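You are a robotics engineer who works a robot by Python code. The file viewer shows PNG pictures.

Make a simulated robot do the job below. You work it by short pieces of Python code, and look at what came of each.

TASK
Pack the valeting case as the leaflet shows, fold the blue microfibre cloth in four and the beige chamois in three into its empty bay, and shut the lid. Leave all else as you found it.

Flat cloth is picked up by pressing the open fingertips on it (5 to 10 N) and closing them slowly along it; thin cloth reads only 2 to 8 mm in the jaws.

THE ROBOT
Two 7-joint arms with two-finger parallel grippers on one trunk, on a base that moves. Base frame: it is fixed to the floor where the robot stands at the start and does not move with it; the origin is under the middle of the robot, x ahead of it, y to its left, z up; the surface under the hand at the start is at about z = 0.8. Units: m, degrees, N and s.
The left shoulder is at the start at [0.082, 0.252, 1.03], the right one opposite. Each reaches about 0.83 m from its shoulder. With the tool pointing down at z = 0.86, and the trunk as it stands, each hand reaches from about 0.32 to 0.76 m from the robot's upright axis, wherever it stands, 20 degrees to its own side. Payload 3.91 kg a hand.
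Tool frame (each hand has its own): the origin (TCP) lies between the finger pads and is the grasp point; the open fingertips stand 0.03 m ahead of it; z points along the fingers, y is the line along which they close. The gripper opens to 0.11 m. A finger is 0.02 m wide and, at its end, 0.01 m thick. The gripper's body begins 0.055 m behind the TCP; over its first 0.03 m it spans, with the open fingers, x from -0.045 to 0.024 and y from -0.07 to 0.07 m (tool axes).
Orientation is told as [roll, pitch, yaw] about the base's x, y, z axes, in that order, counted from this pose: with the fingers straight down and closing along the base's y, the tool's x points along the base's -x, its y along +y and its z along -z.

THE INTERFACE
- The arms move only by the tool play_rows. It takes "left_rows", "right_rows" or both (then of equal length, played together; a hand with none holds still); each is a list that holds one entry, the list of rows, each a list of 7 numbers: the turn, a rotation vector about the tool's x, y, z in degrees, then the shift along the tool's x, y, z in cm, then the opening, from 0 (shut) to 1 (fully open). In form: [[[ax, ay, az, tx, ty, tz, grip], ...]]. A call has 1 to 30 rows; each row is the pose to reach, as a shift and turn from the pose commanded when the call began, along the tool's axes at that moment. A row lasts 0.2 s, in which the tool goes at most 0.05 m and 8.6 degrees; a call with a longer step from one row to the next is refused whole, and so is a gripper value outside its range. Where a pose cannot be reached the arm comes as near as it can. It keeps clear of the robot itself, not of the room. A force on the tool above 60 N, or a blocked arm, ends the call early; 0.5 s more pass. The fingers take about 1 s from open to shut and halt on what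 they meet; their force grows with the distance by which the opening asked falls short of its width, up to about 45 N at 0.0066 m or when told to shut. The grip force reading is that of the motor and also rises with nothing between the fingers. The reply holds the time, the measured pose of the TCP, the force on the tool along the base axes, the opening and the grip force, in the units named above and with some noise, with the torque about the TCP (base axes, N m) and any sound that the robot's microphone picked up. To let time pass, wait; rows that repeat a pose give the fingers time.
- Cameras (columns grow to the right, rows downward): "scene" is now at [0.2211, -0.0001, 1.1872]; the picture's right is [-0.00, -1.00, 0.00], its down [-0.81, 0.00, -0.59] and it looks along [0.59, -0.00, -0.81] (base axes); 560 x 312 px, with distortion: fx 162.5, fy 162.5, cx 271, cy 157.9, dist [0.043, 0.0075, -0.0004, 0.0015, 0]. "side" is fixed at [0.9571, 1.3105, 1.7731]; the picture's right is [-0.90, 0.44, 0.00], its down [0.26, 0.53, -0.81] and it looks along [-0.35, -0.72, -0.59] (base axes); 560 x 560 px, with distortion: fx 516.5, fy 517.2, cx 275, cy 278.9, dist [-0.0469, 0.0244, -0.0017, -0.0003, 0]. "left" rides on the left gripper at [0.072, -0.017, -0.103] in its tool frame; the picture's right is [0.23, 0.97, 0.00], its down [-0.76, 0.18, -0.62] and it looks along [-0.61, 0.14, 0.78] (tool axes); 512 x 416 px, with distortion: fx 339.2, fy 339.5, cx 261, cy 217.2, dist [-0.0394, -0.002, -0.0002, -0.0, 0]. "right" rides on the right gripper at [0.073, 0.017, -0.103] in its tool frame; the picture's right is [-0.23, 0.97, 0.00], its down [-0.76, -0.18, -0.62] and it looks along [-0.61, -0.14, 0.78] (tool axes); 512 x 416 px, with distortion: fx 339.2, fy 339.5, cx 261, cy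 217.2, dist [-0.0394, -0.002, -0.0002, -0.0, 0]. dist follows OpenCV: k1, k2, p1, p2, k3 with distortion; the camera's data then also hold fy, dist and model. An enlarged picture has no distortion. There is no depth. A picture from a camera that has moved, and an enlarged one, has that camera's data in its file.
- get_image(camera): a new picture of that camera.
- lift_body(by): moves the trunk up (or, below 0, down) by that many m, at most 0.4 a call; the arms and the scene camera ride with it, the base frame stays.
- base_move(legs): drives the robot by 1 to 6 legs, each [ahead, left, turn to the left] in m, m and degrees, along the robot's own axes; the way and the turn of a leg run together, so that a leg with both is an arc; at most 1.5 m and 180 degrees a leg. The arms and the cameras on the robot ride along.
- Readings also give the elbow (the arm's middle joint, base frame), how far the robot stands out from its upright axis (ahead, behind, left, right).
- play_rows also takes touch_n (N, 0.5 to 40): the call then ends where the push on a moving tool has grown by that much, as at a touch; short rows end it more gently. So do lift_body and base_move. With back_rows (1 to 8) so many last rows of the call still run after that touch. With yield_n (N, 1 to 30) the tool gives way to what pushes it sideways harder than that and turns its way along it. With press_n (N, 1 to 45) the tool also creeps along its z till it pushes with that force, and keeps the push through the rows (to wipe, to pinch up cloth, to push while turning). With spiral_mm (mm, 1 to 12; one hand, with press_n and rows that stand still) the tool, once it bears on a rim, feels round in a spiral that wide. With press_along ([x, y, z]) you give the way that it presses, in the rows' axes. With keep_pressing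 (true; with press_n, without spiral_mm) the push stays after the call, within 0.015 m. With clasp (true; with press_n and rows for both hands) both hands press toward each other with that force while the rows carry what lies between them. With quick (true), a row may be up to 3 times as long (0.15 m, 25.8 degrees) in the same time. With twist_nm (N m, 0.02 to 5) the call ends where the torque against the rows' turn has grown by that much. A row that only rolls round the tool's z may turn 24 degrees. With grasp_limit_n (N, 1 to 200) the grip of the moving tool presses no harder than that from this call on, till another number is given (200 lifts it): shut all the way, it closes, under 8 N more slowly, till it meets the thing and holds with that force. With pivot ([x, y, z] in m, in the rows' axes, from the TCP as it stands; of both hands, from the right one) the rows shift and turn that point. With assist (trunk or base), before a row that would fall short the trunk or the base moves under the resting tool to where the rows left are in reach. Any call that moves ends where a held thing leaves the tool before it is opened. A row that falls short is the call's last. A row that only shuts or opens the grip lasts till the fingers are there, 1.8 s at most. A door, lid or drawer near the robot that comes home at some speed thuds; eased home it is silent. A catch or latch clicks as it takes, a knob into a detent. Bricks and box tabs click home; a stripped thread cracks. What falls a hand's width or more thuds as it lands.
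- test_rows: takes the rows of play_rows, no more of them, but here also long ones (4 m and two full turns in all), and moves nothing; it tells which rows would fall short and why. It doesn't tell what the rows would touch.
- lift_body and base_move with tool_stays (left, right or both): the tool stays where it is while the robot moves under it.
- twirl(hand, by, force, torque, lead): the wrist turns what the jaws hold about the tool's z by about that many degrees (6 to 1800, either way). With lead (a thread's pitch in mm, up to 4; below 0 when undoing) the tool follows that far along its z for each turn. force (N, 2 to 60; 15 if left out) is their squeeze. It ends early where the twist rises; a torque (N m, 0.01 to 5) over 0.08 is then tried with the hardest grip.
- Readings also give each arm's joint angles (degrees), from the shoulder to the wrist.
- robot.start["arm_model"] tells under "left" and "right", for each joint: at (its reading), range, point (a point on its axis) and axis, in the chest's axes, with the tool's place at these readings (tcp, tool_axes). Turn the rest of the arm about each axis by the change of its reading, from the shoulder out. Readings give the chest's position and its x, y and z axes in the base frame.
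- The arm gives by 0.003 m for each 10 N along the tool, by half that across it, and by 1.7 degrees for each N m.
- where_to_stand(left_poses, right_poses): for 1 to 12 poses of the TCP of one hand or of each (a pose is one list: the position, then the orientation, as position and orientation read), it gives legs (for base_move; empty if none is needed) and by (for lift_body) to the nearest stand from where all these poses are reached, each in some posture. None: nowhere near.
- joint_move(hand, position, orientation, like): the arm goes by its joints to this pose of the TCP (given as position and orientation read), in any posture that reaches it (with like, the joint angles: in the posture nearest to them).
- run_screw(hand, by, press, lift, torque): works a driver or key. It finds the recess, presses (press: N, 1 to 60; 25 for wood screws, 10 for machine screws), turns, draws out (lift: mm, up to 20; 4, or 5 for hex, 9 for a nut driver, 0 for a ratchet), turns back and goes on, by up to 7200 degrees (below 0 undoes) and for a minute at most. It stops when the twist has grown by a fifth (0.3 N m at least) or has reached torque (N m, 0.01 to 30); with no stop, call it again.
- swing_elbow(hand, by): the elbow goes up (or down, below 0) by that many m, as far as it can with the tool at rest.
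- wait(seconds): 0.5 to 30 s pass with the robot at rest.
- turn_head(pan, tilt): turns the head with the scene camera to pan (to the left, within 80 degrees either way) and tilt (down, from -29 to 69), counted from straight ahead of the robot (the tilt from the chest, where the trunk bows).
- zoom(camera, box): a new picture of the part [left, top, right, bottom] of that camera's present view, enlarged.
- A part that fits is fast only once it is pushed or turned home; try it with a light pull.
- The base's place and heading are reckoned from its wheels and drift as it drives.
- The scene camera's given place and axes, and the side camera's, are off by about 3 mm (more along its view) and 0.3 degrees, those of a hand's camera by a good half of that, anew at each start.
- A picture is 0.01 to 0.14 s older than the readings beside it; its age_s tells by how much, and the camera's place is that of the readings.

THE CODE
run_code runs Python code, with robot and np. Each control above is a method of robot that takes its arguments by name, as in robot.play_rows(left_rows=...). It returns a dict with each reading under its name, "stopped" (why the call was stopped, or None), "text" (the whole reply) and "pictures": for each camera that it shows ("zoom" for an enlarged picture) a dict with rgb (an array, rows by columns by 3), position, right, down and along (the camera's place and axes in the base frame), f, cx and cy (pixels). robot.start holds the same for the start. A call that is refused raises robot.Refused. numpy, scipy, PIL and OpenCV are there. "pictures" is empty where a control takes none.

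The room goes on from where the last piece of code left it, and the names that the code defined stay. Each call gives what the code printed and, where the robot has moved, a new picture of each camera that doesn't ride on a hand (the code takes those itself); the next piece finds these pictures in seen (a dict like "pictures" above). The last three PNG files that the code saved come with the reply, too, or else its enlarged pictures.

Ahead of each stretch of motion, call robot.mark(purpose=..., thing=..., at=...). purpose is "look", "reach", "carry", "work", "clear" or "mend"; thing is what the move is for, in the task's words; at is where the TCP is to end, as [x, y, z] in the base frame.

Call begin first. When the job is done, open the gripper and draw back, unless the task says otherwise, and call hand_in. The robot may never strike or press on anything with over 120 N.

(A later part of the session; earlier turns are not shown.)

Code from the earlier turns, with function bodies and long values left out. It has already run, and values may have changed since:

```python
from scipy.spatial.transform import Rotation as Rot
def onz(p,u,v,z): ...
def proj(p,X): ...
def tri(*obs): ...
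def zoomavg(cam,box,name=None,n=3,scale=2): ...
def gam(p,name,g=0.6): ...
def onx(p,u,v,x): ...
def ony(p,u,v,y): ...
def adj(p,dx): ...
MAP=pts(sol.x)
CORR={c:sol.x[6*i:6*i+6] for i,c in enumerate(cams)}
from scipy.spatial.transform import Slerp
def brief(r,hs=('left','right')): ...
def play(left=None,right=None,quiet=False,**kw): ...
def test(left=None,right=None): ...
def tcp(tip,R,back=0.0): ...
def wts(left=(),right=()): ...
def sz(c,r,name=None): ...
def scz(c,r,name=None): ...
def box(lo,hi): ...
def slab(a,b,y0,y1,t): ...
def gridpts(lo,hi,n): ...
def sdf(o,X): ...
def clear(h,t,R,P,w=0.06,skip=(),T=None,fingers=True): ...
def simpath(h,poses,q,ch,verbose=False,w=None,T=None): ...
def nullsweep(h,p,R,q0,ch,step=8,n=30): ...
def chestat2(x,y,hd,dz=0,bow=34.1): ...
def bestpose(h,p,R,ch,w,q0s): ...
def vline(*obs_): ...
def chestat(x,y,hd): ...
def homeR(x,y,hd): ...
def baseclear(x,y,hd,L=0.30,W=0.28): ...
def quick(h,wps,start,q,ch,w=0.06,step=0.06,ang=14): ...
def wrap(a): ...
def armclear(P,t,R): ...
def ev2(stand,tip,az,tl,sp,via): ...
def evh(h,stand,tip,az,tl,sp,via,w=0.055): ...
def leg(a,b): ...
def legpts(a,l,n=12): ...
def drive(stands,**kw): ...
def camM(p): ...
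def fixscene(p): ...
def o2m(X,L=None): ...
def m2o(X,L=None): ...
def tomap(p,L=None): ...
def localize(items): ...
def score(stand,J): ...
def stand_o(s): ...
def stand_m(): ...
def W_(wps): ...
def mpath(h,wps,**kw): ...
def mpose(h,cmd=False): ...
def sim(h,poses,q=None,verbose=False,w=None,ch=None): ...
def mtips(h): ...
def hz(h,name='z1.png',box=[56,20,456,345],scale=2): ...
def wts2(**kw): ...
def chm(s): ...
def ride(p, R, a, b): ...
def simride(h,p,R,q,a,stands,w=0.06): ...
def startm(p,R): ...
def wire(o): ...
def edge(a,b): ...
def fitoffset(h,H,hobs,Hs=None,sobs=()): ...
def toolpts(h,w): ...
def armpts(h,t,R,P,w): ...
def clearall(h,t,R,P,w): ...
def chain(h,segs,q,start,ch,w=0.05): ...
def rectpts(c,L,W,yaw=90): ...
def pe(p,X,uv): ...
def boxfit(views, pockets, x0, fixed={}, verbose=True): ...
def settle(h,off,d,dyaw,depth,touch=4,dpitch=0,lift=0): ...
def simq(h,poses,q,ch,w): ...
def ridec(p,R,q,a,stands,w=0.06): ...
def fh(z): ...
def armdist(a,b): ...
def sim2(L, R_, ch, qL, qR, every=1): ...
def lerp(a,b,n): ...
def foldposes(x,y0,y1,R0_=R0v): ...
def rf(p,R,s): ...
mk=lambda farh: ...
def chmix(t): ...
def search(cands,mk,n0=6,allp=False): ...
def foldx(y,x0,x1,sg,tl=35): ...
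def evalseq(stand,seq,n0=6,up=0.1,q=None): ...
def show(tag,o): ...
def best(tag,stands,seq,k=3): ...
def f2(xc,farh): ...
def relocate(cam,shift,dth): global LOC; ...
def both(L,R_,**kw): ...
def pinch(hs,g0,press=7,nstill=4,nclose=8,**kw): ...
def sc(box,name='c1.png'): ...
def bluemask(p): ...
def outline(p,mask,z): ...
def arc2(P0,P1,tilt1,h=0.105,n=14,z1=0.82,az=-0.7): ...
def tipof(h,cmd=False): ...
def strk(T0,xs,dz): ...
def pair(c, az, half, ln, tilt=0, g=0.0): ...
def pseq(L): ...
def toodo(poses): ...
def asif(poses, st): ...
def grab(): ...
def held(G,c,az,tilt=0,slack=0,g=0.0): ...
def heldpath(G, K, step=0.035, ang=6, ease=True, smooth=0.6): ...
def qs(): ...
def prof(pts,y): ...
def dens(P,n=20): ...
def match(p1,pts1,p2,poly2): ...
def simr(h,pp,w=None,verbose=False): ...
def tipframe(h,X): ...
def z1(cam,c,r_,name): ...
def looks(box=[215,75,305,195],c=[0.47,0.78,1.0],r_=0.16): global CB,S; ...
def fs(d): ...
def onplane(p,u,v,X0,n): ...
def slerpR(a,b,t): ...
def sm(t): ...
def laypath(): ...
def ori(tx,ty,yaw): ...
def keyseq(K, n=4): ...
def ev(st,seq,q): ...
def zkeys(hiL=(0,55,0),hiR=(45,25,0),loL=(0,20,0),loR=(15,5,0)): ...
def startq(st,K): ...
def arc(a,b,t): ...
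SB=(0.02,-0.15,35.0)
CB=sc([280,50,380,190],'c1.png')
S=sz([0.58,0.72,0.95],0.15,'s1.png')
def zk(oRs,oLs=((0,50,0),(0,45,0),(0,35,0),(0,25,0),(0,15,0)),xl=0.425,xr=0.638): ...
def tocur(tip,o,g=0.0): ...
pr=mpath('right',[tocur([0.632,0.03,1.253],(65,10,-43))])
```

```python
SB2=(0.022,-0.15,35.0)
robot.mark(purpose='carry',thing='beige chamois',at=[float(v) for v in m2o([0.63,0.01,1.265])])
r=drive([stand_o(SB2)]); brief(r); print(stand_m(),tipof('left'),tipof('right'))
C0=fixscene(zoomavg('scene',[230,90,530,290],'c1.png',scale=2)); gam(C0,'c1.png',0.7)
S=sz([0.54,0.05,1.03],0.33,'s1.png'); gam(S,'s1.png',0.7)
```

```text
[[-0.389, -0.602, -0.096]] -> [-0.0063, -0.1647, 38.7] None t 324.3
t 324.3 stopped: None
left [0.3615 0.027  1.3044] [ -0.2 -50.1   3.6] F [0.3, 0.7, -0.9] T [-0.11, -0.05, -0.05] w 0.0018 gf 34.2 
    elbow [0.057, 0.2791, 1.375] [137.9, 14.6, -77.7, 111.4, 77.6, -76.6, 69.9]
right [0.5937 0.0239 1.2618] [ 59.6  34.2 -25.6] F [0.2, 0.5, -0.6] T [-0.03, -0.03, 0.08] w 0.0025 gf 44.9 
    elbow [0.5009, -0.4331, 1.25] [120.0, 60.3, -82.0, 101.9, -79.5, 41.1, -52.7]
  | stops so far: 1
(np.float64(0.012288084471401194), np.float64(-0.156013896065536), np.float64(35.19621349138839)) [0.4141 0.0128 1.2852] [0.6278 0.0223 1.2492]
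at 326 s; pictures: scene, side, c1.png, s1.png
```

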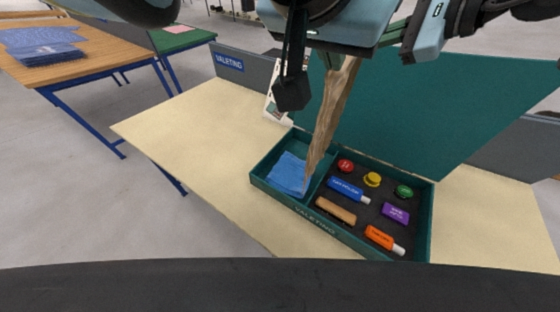

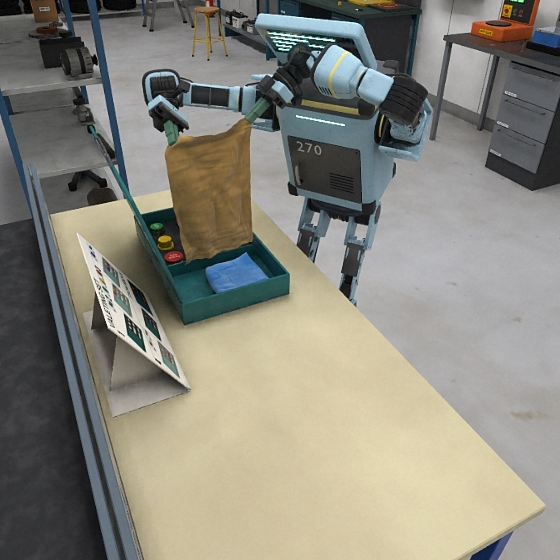

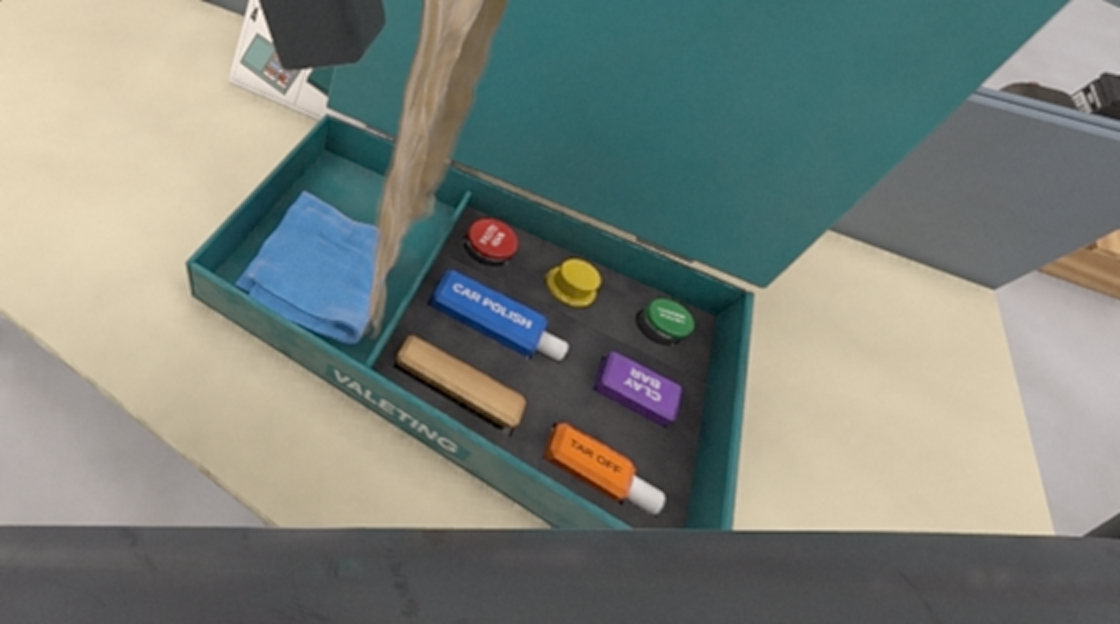

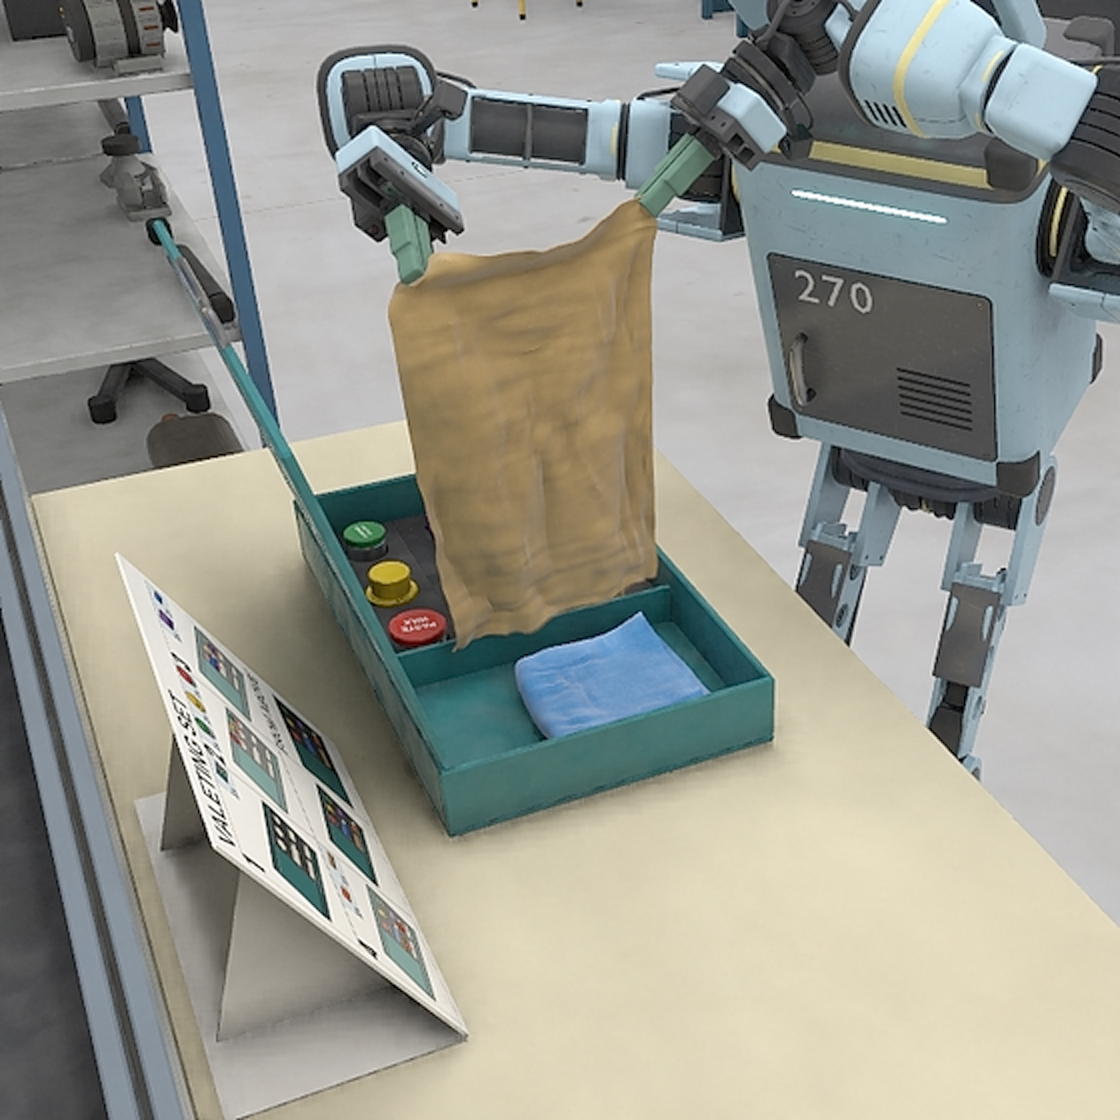

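```python
LOC=localize([(C0,(187,262),MAP['c_nlt']),(C0,(192,294),MAP['c_nlb']),(C0,(327,114),MAP['c_flt']),(C0,(754,293),MAP['c_frt'])])
print(stand_m(),tipof('left'),tipof('right'))
Cm=tomap(C0)
print('D',tri((Cm,372,338),(S,655,577)),'C',tri((Cm,434,205),(S,455,651)))
print(proj(S,tipof('left')),proj(S,tipof('right')))
print('blue',[np.round(onz(Cm,*uv,0.822),3).tolist() for uv in((303,191),(237,285),(355,343),(378,228))])
print('blue side',[np.round(onz(S,*uv,0.822),3).tolist() for uv in((641,612),(517,662),(548,738),(710,692))], tri((Cm,358,341),(S,641,612)))
```

```text
LOC [ 0.0274  0.0092 -3.9334] res [ 0.     -0.0014  0.001   0.0012 -0.0009  0.0007 -0.0001 -0.0005]
(np.float64(0.009855771840371754), np.float64(-0.15463228536453072), np.float64(34.76664030868453)) [0.413  0.0111 1.2852] [0.6267 0.0191 1.2492]
D (array([ 0.4064, -0.0156,  0.8779]), [0.0047, 0.0047]) C (array([0.6338, 0.0053, 0.8644]), [0.0032, 0.0032])
[[642.3628 203.4706]] [[418.4292 285.2125]]
blue [[0.595, 0.178, 0.822], [0.409, 0.161, 0.822], [0.424, 0.001, 0.822], [0.595, 0.056, 0.822]]
blue side [[0.412, -0.034, 0.822], [0.565, -0.004, 0.822], [0.582, 0.132, 0.822], [0.408, 0.132, 0.822]] (array([ 0.4212, -0.0047,  0.8409]), [0.0027, 0.0027])
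at 326 s; pictures: none, as the robot has not moved
```

```python
def twoseq(K,step=0.018,ease=(True,True)):
    # K: keys (tipL,oriL,tipR,oriR); the present commanded pose is the start
    P0=[(tipof('left',True),mpose('left',True)[1],tipof('right',True),mpose('right',True)[1])]+[(np.array(k[0],float),ori(*k[1]),np.array(k[2],float),ori(*k[3])) for k in K]
    c=np.r_[0,np.cumsum([max(np.linalg.norm(b[0]-a[0])/step,np.linalg.norm(b[2]-a[2])/step,np.degrees(Rot.from_matrix(a[1].T@b[1]).magnitude())/6.5,np.degrees(Rot.from_matrix(a[3].T@b[3]).magnitude())/6.5,1e-3) for a,b in zip(P0,P0[1:])])]
    n=int(np.ceil(c[-1]))+1; v=np.ones(n)
    if n>3:
        if ease[0]: v[0]=0.55
        if ease[1]: v[-1]=0.5
    out={'left':[],'right':[]}
    for s in np.cumsum(v)/v.sum()*c[-1]:
        s=min(s,c[-1])
        for h,i in(('left',0),('right',2)):
            t=np.array([np.interp(s,c,[p[i][j] for p in P0]) for j in range(3)]); R=Slerp(c,Rot.from_matrix([p[i+1] for p in P0]))(s).as_matrix()
            out[h].append((tcp(t,R),R,0.0))
    return out
def key(y,z,oL,oR,dy=0.008,dz=-0.030,xl=0.423,xr=0.637): return ([xl,y,z],oL,[xr,y+dy,z+dz],oR)
oR=(65,10,-43)
sq=twoseq([key(0.024,1.245,(0,48,0),oR),key(0.030,1.226,(0,47,0),oR),key(0.048,1.214,(0,46,0),oR),key(0.152,1.11,(0,37,0),oR)])
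print(ev(stand_m(),sq,qs())); L,R_=toodo(sq['left']),toodo(sq['right']); test(left=L,right=R_)
robot.mark(purpose='work',thing='beige chamois',at=[float(v) for v in R_[-1][0]])
r=play(left=L,right=R_); print(tipof('left'),tipof('right'))
looks(box=[245,110,365,225],c=[0.54,0.08,0.95],r_=0.24)
```

```text
{'err': 0.0001, 'mg': (29, 'left', 4, 6), 'aa': (0.131, 'finger', 'cam', 0), 'cl': (0.087, 'darkbox', 'lid', 'right', 13), 'j2': 999, 'q': (array([121.5332,  30.0358, -90.5497, 112.7308,  73.53  , -67.2424,  53.6748]), array([105.5433,  39.4116, -91.1066,  85.693 , -97.536 ,  21.4303, -45.7651]))}
14 rows: every row is in reach
t 331.3 stopped: None
left [0.3668 0.1689 1.1337] [ -0.1 -37.1   3.9] F [0.0, 0.9, -0.5] T [-0.12, -0.05, -0.04] w 0.0018 gf 34.5 
    elbow [0.012, 0.355, 1.2742] [121.1, 30.3, -90.8, 113.2, 73.1, -66.9, 54.0]
right [0.5936 0.1664 1.0923] [ 59.9  34.4 -25.1] F [-0.2, 0.3, -0.5] T [-0.02, -0.05, 0.03] w 0.0025 gf 45.1 
    elbow [0.5169, -0.3079, 1.19] [104.7, 39.2, -90.8, 85.8, -98.2, 21.2, -45.5]
  | left joints allow a turn about the tool's z of: [230.0, -150.0] / right joints allow a turn about the tool's z of: [230.0, -130.0] / stops so far: 1
[0.4231 0.1525 1.1098] [0.6362 0.1614 1.0799]
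at 332 s; pictures: scene, side, c1.png, s1.png
```

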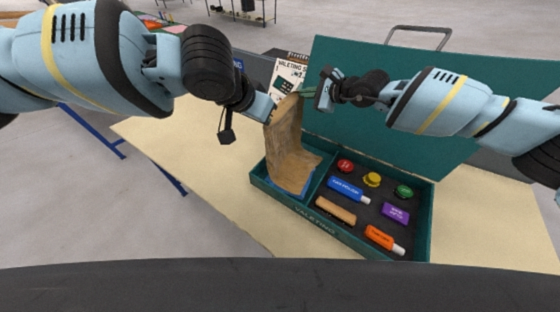

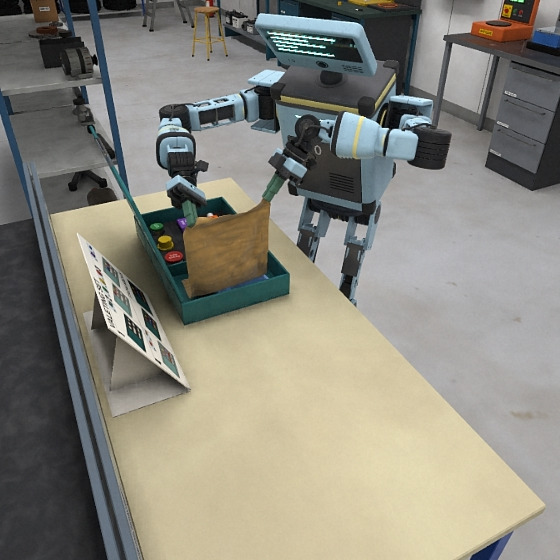

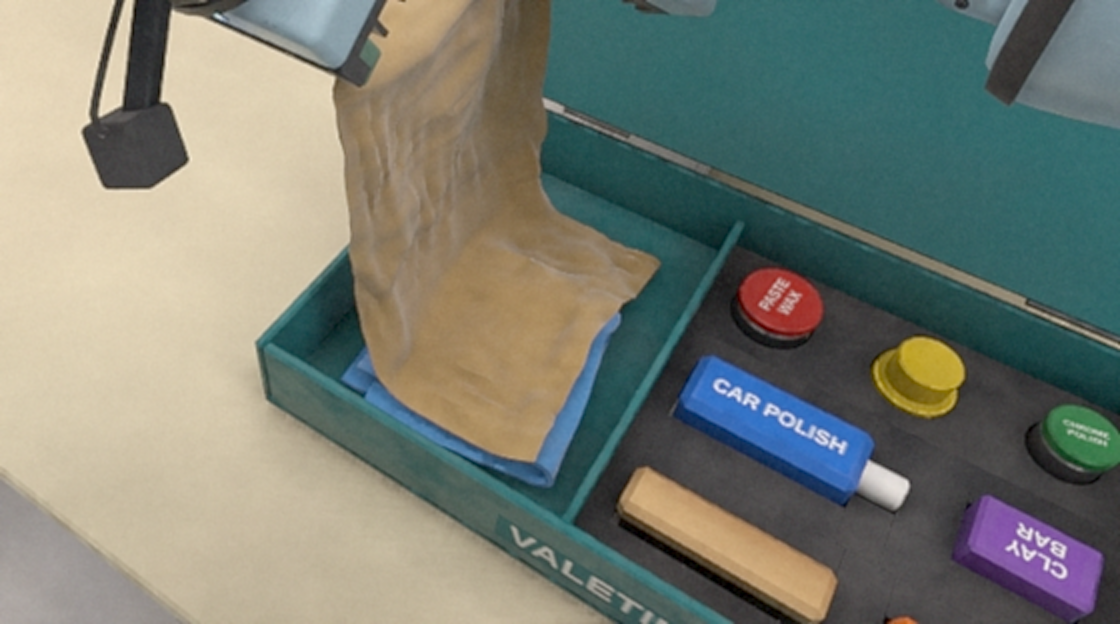

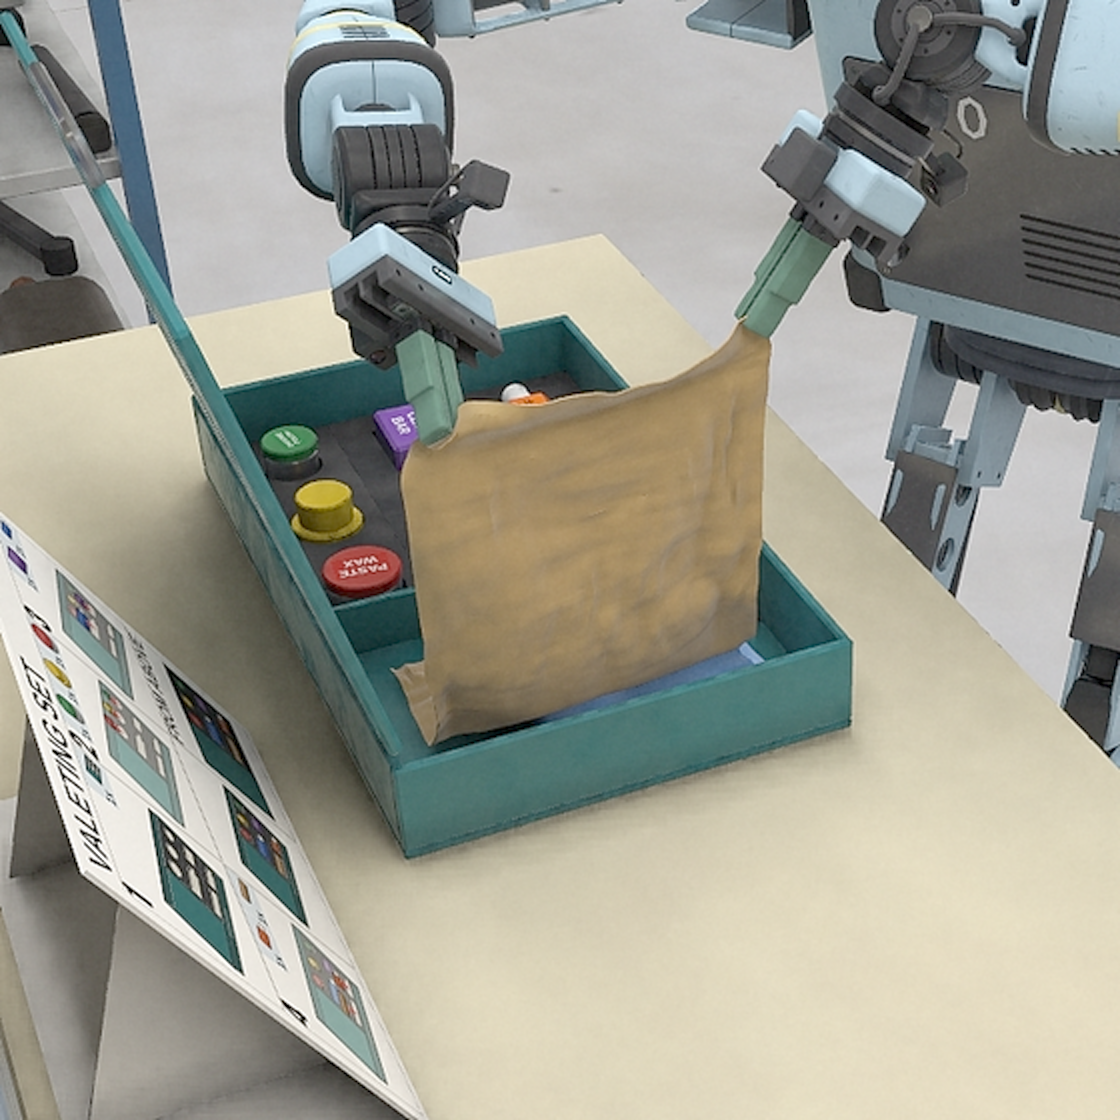

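```python
print('C',tri((CB,661,263),(S,393,669)))
for z in(0.83,0.84,0.848): print('D',z,onz(CB,535,461,z))
for uv,z in(((590,350),0.83),((620,308),0.828),((640,296),0.82),((455,432),0.833),((385,385),0.835),((551,208),0.818)): print(uv,onz(CB,*uv,z))
print('far foot',tri((CB,551,208),(S,431,745)),'near foot',tri((CB,378,378),(S,756,636)))
print('blue corner',tri((CB,343,380),(S,764,658)))
P2=hz('left','z2.png',box=[0,0,512,416])
```

```text
C (array([0.6554, 0.0141, 0.8156]), [0.0004, 0.0004])
D 0.83 [0.4286 0.0109 0.83  ]
D 0.84 [0.4232 0.0095 0.84  ]
D 0.848 [0.419  0.0083 0.848 ]
(590, 350) [0.5328 0.021  0.83  ]
(620, 308) [0.5834 0.0198 0.828 ]
(640, 296) [0.6101 0.0131 0.82  ]
(455, 432) [0.4147 0.0667 0.833 ]
(385, 385) [0.4171 0.1277 0.835 ]
(551, 208) [0.6574 0.1178 0.818 ]
far foot (array([0.6589, 0.1175, 0.8177]), [0.0011, 0.0011]) near foot (array([0.4139, 0.1317, 0.8448]), [0.0001, 0.0001])
blue corner (array([0.4096, 0.1519, 0.8349]), [0.0069, 0.0069])
at 333 s; pictures: z2.png
```

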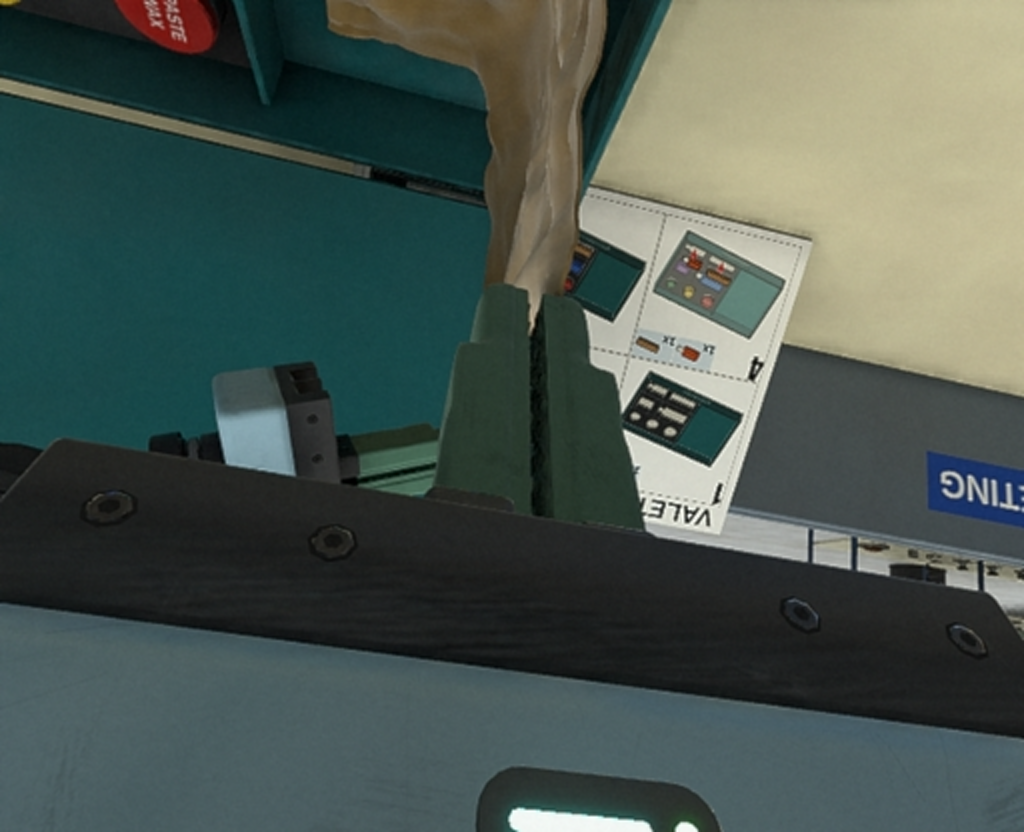

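```python
sq=twoseq([key(0.126,1.104,(0,37,0),oR,dz=-0.038,xr=0.636),key(0.08,1.059,(0,32,0),(62,10,-43),dz=-0.043,xr=0.635),key(0.012,0.992,(0,27,0),(57,10,-43),dz=-0.043,xr=0.635)],step=0.016)
print(ev(stand_m(),sq,qs())); L,R_=toodo(sq['left']),toodo(sq['right']); test(left=L,right=R_)
robot.mark(purpose='work',thing='beige chamois',at=[float(v) for v in R_[-1][0]])
r=play(left=L,right=R_); print(tipof('left'),tipof('right'))
looks(box=[245,110,365,225],c=[0.54,0.08,0.9],r_=0.2)
P2=hz('left','z2.png',box=[0,0,512,416])
```

```text
{'err': 0.0002, 'mg': (30, 'left', 2, 13), 'aa': (0.119, 'darkbox', 'cam', 13), 'cl': (0.058, 'housing', 'lid', 'right', 13), 'j2': 999, 'q': (array([113.6925,   6.9563, -97.78  , 107.4245,  66.8812, -71.4953,  71.2589]), array([ 96.3266,  57.39  , -97.1995,  97.9066, -96.0838,  16.0624, -57.1389]))}
14 rows: every row is in reach
t 335.7 stopped: None
left [0.3815 0.029  1.0189] [  0.1 -27.3   4. ] F [0.9, 1.1, -0.6] T [-0.14, -0.13, -0.02] w 0.0018 gf 34.1 
    elbow [0.123, 0.2759, 1.2282] [112.3, 7.1, -97.4, 107.6, 65.7, -72.2, 71.5]
right [0.601  0.0283 0.9652] [ 51.4  30.4 -29.7] F [-1.1, 0.5, -0.5] T [0.0, -0.03, 0.07] w 0.0024 gf 45.2 
    elbow [0.505, -0.4162, 1.1598] [95.6, 57.1, -97.2, 97.8, -96.1, 16.0, -57.0]
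  | left joints allow a turn about the tool's z of: [250.0, -140.0] / right joints allow a turn about the tool's z of: [230.0, -190.0] / stops so far: 1
[0.4238 0.0121 0.9922] [0.6341 0.021  0.9491]
at 336 s; pictures: scene, side, c1.png, s1.png, z2.png
```

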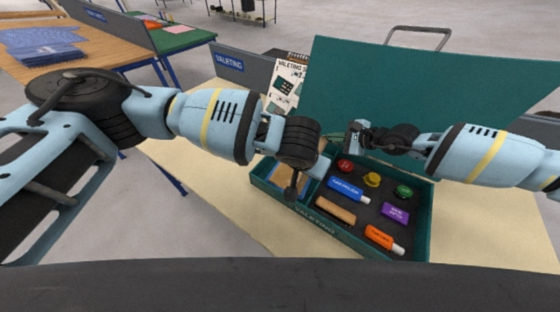

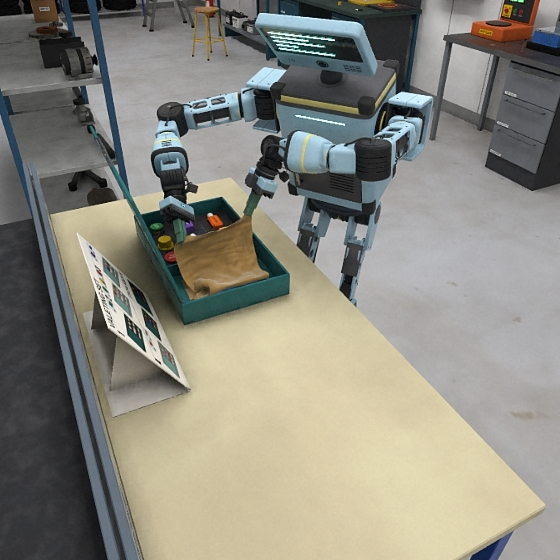

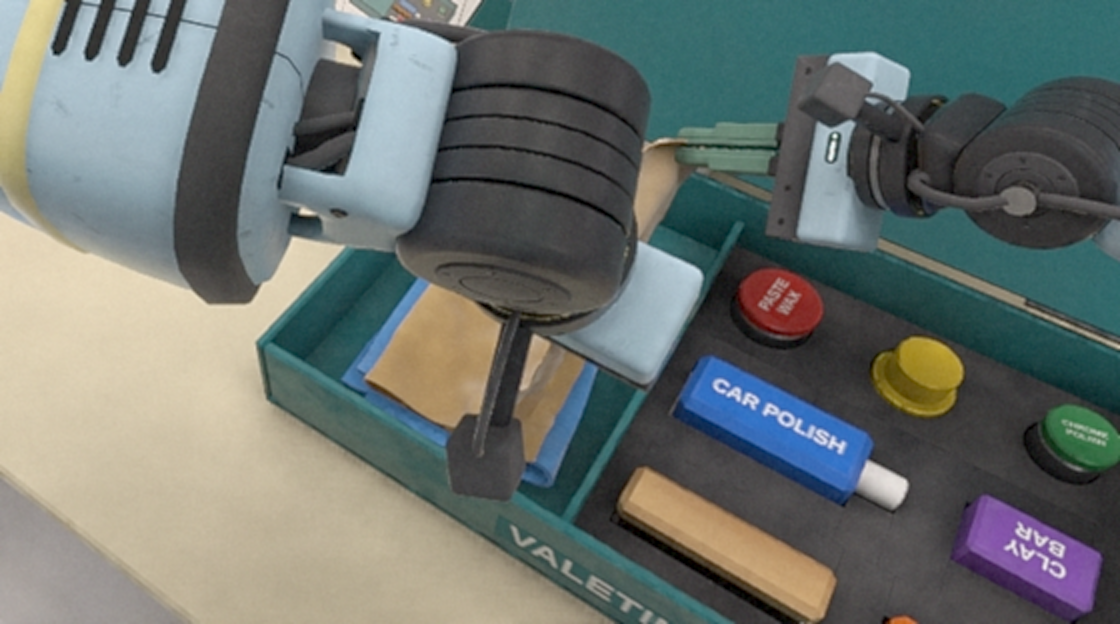

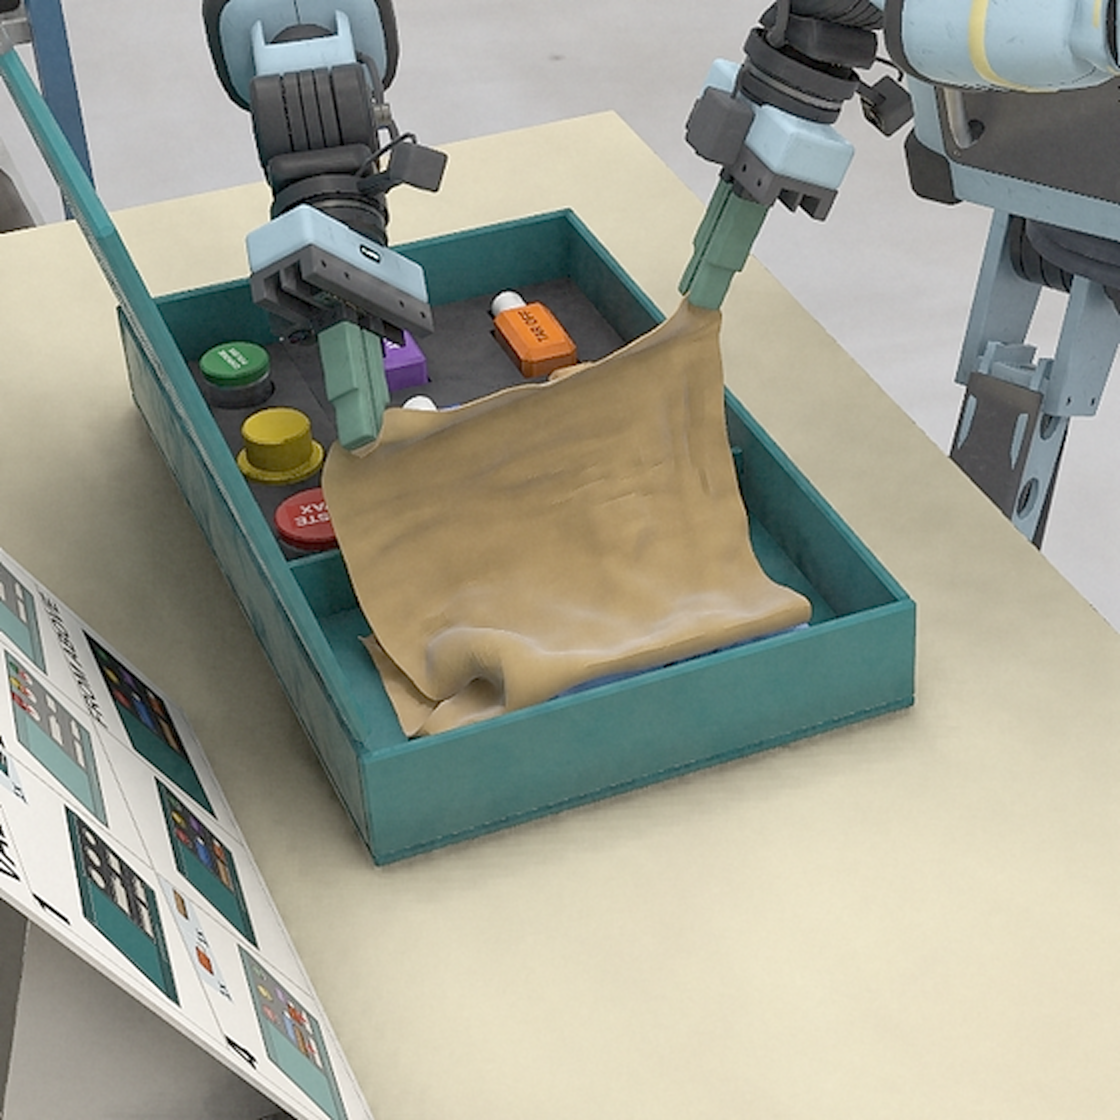

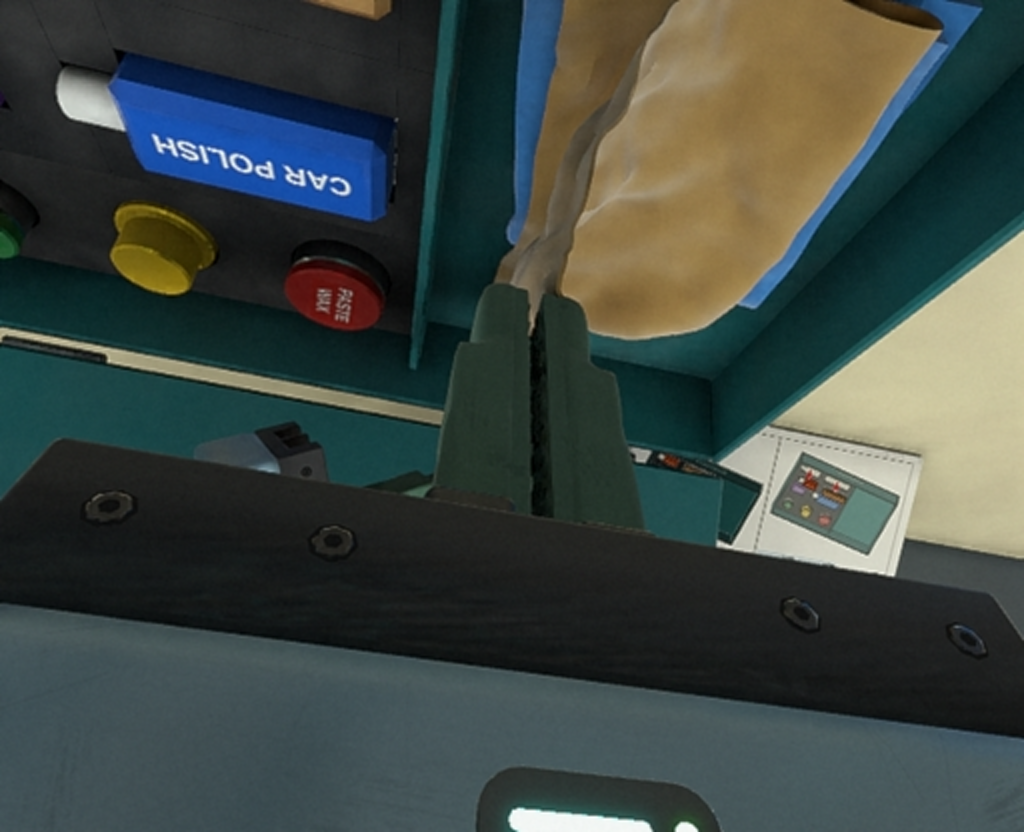

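```python
print('near crease',tri((CB,365,378),(S,811,607)),tri((P2,942,30),(S,811,607)),tri((P2,942,30),(CB,365,378)))
for uv in((900,70),(830,185),(760,275),(700,328)): print(uv,onz(P2,*uv,0.838))
print('near foot',tri((P2,690,0),(S,757,565)))
S=sz([0.61,0.09,0.85],0.085,'s1.png'); gam(S,'s1.png',0.7)
P1=hz('right','z1.png',box=[0,0,512,416])
```

```text
near crease (array([0.4101, 0.1406, 0.8415]), [0.0002, 0.0002]) (array([0.413 , 0.1419, 0.8435]), [0.0024, 0.0024]) (array([0.4128, 0.1408, 0.8423]), [0.0027, 0.0027])
(900, 70) [0.4345 0.1413 0.838 ]
(830, 185) [0.4898 0.1507 0.838 ]
(760, 275) [0.5551 0.154  0.838 ]
(700, 328) [0.6114 0.1461 0.838 ]
near foot (array([0.4231, 0.0634, 0.8329]), [0.012, 0.012])
at 336 s; pictures: s1.png, z1.png
```

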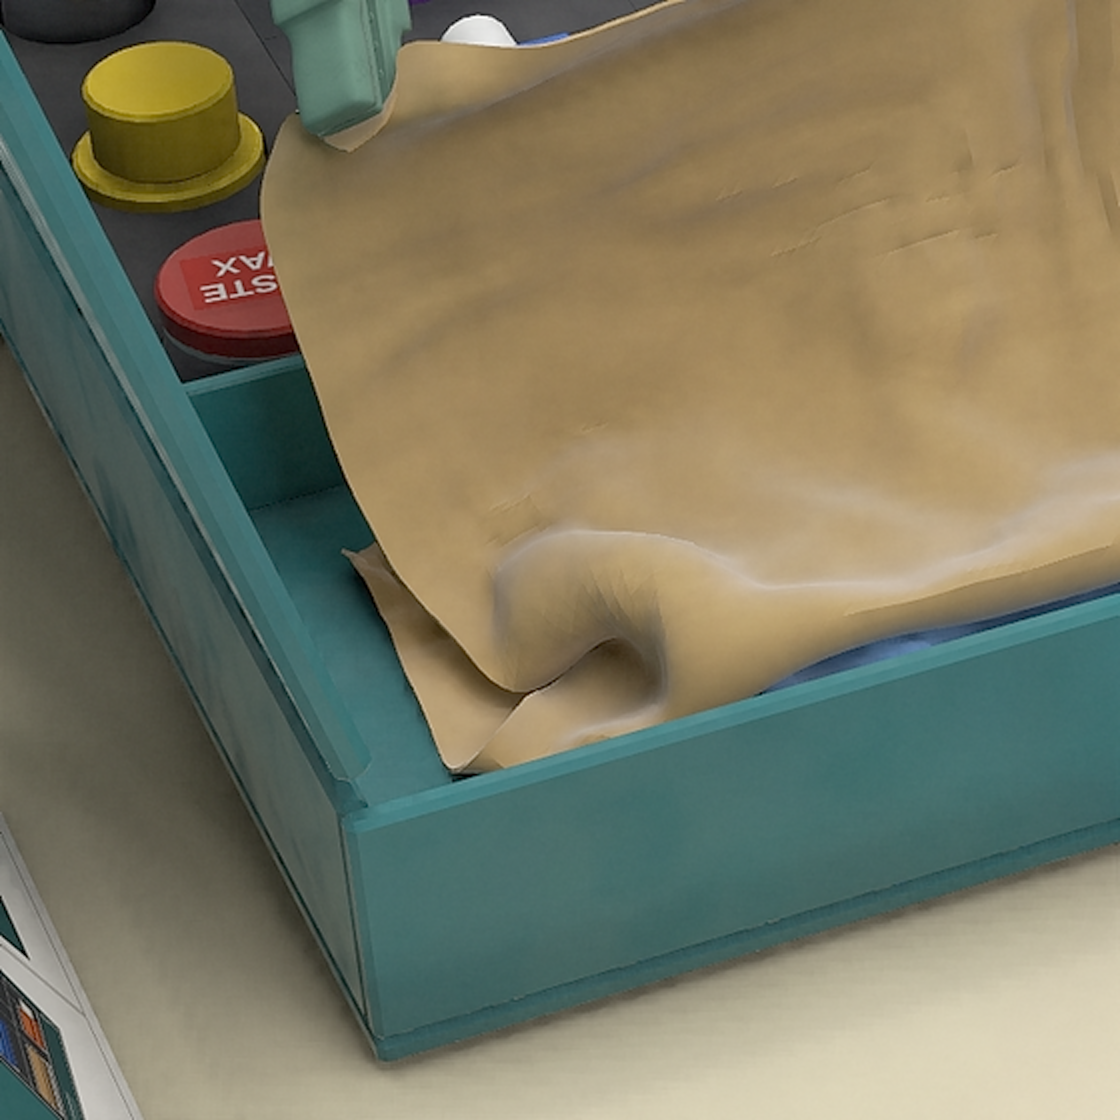

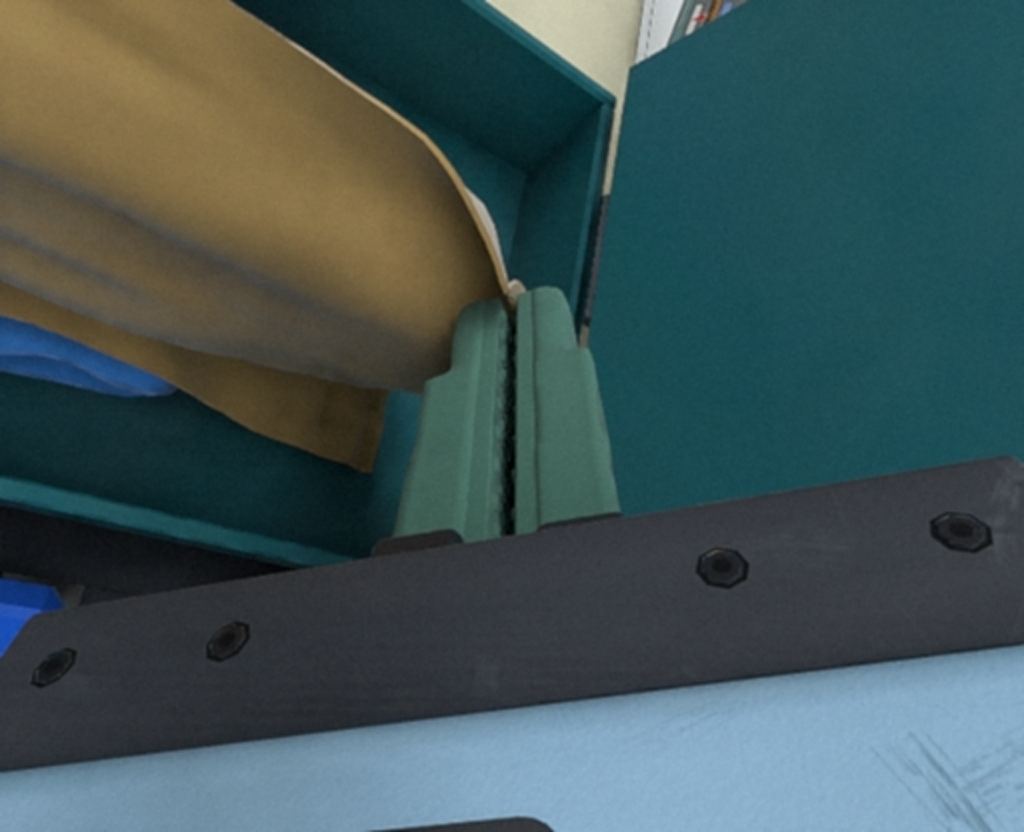

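```python
S=sz([0.54,0.08,0.9],0.2,'s2.png')
pts=[(719,312),(724,400),(738,480),(750,540),(765,572),(790,590),(811,605)]
X=np.array([onx(S,*uv,x) for uv,x in zip(pts,np.linspace(0.415,0.411,len(pts)))]); print(X, np.linalg.norm(np.diff(X,axis=0),axis=1).sum())
pts=[(328,452),(322,485),(340,550),(362,610),(385,650),(410,680),(436,700)]
X=np.array([onx(S,*uv,0.657) for uv in pts]); print(X, np.linalg.norm(np.diff(X,axis=0),axis=1).sum())
X=np.array([onx(S,*uv,0.648) for uv in pts]); print(X)
print('C',onz(P1,372,471,0.815), tri((P1,372,471),(S,360,637)))
print('bump',onx(S,462,627,0.615),ony(S,462,627,0.125))
```

```text
[[0.415  0.0253 0.987 ]
 [0.4143 0.0271 0.9262]
 [0.4137 0.0437 0.8772]
 [0.413  0.0584 0.8409]
 [0.4123 0.0789 0.8292]
 [0.4117 0.1145 0.8378]
 [0.411  0.1431 0.8447]] 0.24140532704665746
[[ 0.657   0.0047  0.9432]
 [ 0.657  -0.0227  0.9043]
 [ 0.657   0.001   0.8715]
 [ 0.657   0.0367  0.8501]
 [ 0.657   0.0804  0.8495]
 [ 0.657   0.1297  0.8612]
 [ 0.657   0.181   0.8824]] 0.27945314230606244
[[ 0.648  -0.0343  0.9186]
 [ 0.648  -0.0624  0.8785]
 [ 0.648  -0.038   0.8448]
 [ 0.648  -0.0013  0.8227]
 [ 0.648   0.0437  0.8221]
 [ 0.648   0.0945  0.8341]
 [ 0.648   0.1473  0.8559]]
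C [0.6505 0.0106 0.815 ] (array([0.6529, 0.0109, 0.8116]), [0.0014, 0.0014])
bump [0.615  0.0999 0.8655] [0.6221 0.125  0.8842]
at 336 s; pictures: s2.png
```

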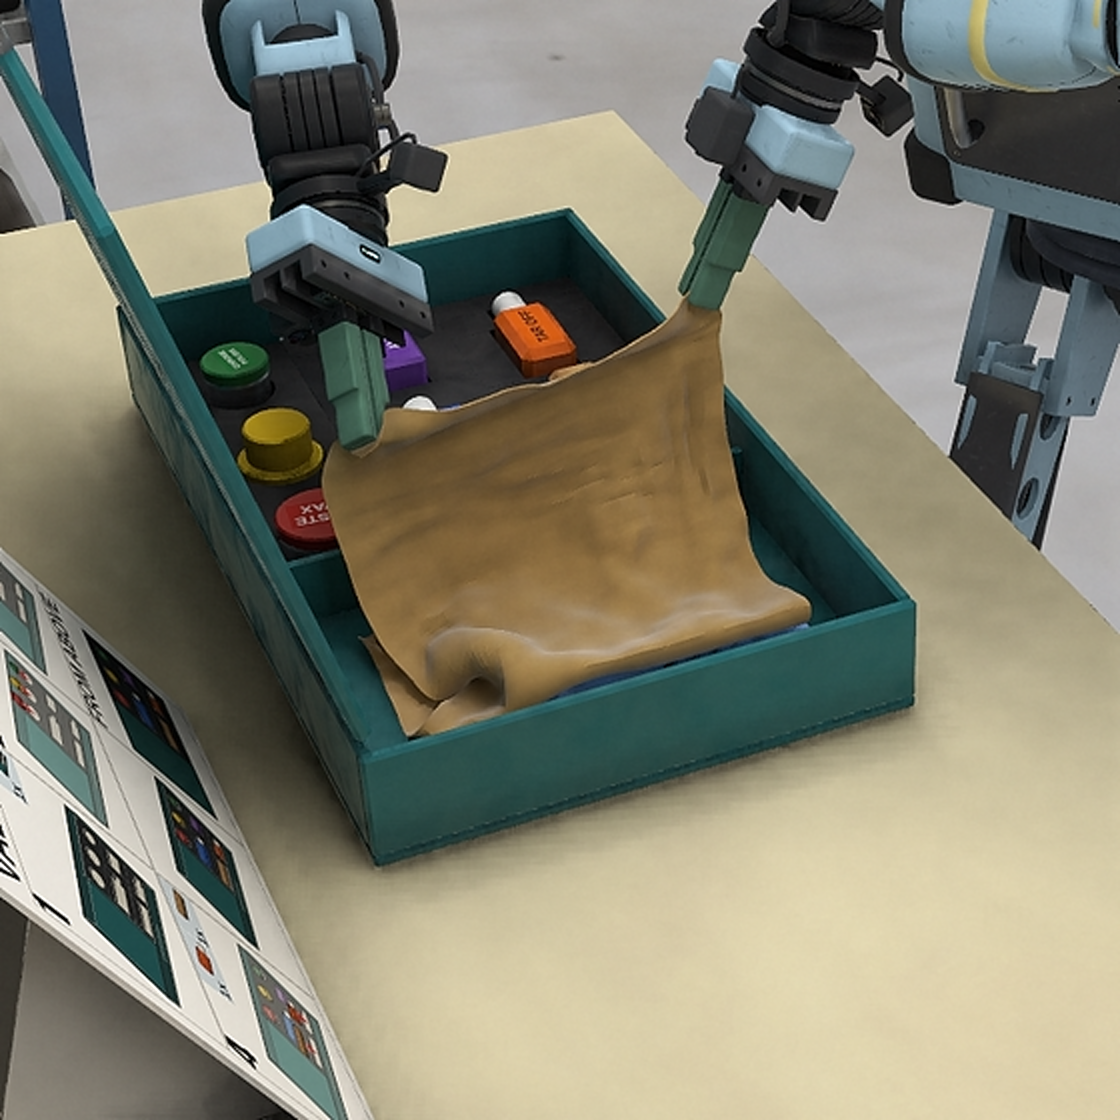

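```python
for a in((600,333),(640,338),(680,333),(720,315)):
    for b in((432,645),(462,627),(495,630),(525,640)):
        X,res=tri((P2,*a),(S,*b))
        if res[0]<0.006: print(a,b,X,res)
print(onz(S,413,737,0.812),onz(S,440,701,0.83),onx(S,477,677,0.64))
```

```text
(600, 333) (432, 645) [0.6289 0.086  0.8463] [0.0018, 0.0018]
(600, 333) (462, 627) [0.6116 0.0837 0.8551] [0.0017, 0.0017]
(640, 338) (495, 630) [0.5982 0.1041 0.8621] [0.0019, 0.0019]
(680, 333) (525, 640) [0.5859 0.1226 0.8626] [0.0012, 0.0012]
[0.6566 0.119  0.812 ] [0.6374 0.1161 0.83  ] [0.64   0.2068 0.9102]
at 336 s; pictures: none, as the robot has not moved
```

```python
sq=twoseq([key(0.07,1.055,(0,32,0),(62,10,-43),dz=-0.028,xr=0.637),key(0.122,1.118,(0,37,0),oR,dy=0.012,dz=-0.026,xr=0.637),key(0.142,1.118,(0,37,0),oR,dy=0.022,dz=-0.034,xr=0.635),key(0.150,1.112,(0,37,0),oR,dy=0.034,dz=-0.044,xr=0.632)],step=0.022)
L,R_=toodo(sq['left']),toodo(sq['right']); print(ev(stand_m(),sq,qs())['cl'])
robot.mark(purpose='mend',thing='beige chamois',at=[float(v) for v in R_[-1][0]])
r=play(left=L,right=R_,quiet=True); print(r['stopped'],tipof('left'),tipof('right'))
looks(box=[245,110,365,225],c=[0.54,0.08,0.92],r_=0.2)
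P2=hz('left','z2.png',box=[0,0,512,416])
```

```text
(0.06, 'housing', 'lid', 'right', 0)
None [0.4226 0.1512 1.112 ] [0.6311 0.1853 1.0675]
at 339 s; pictures: scene, side, c1.png, s1.png, z2.png
```

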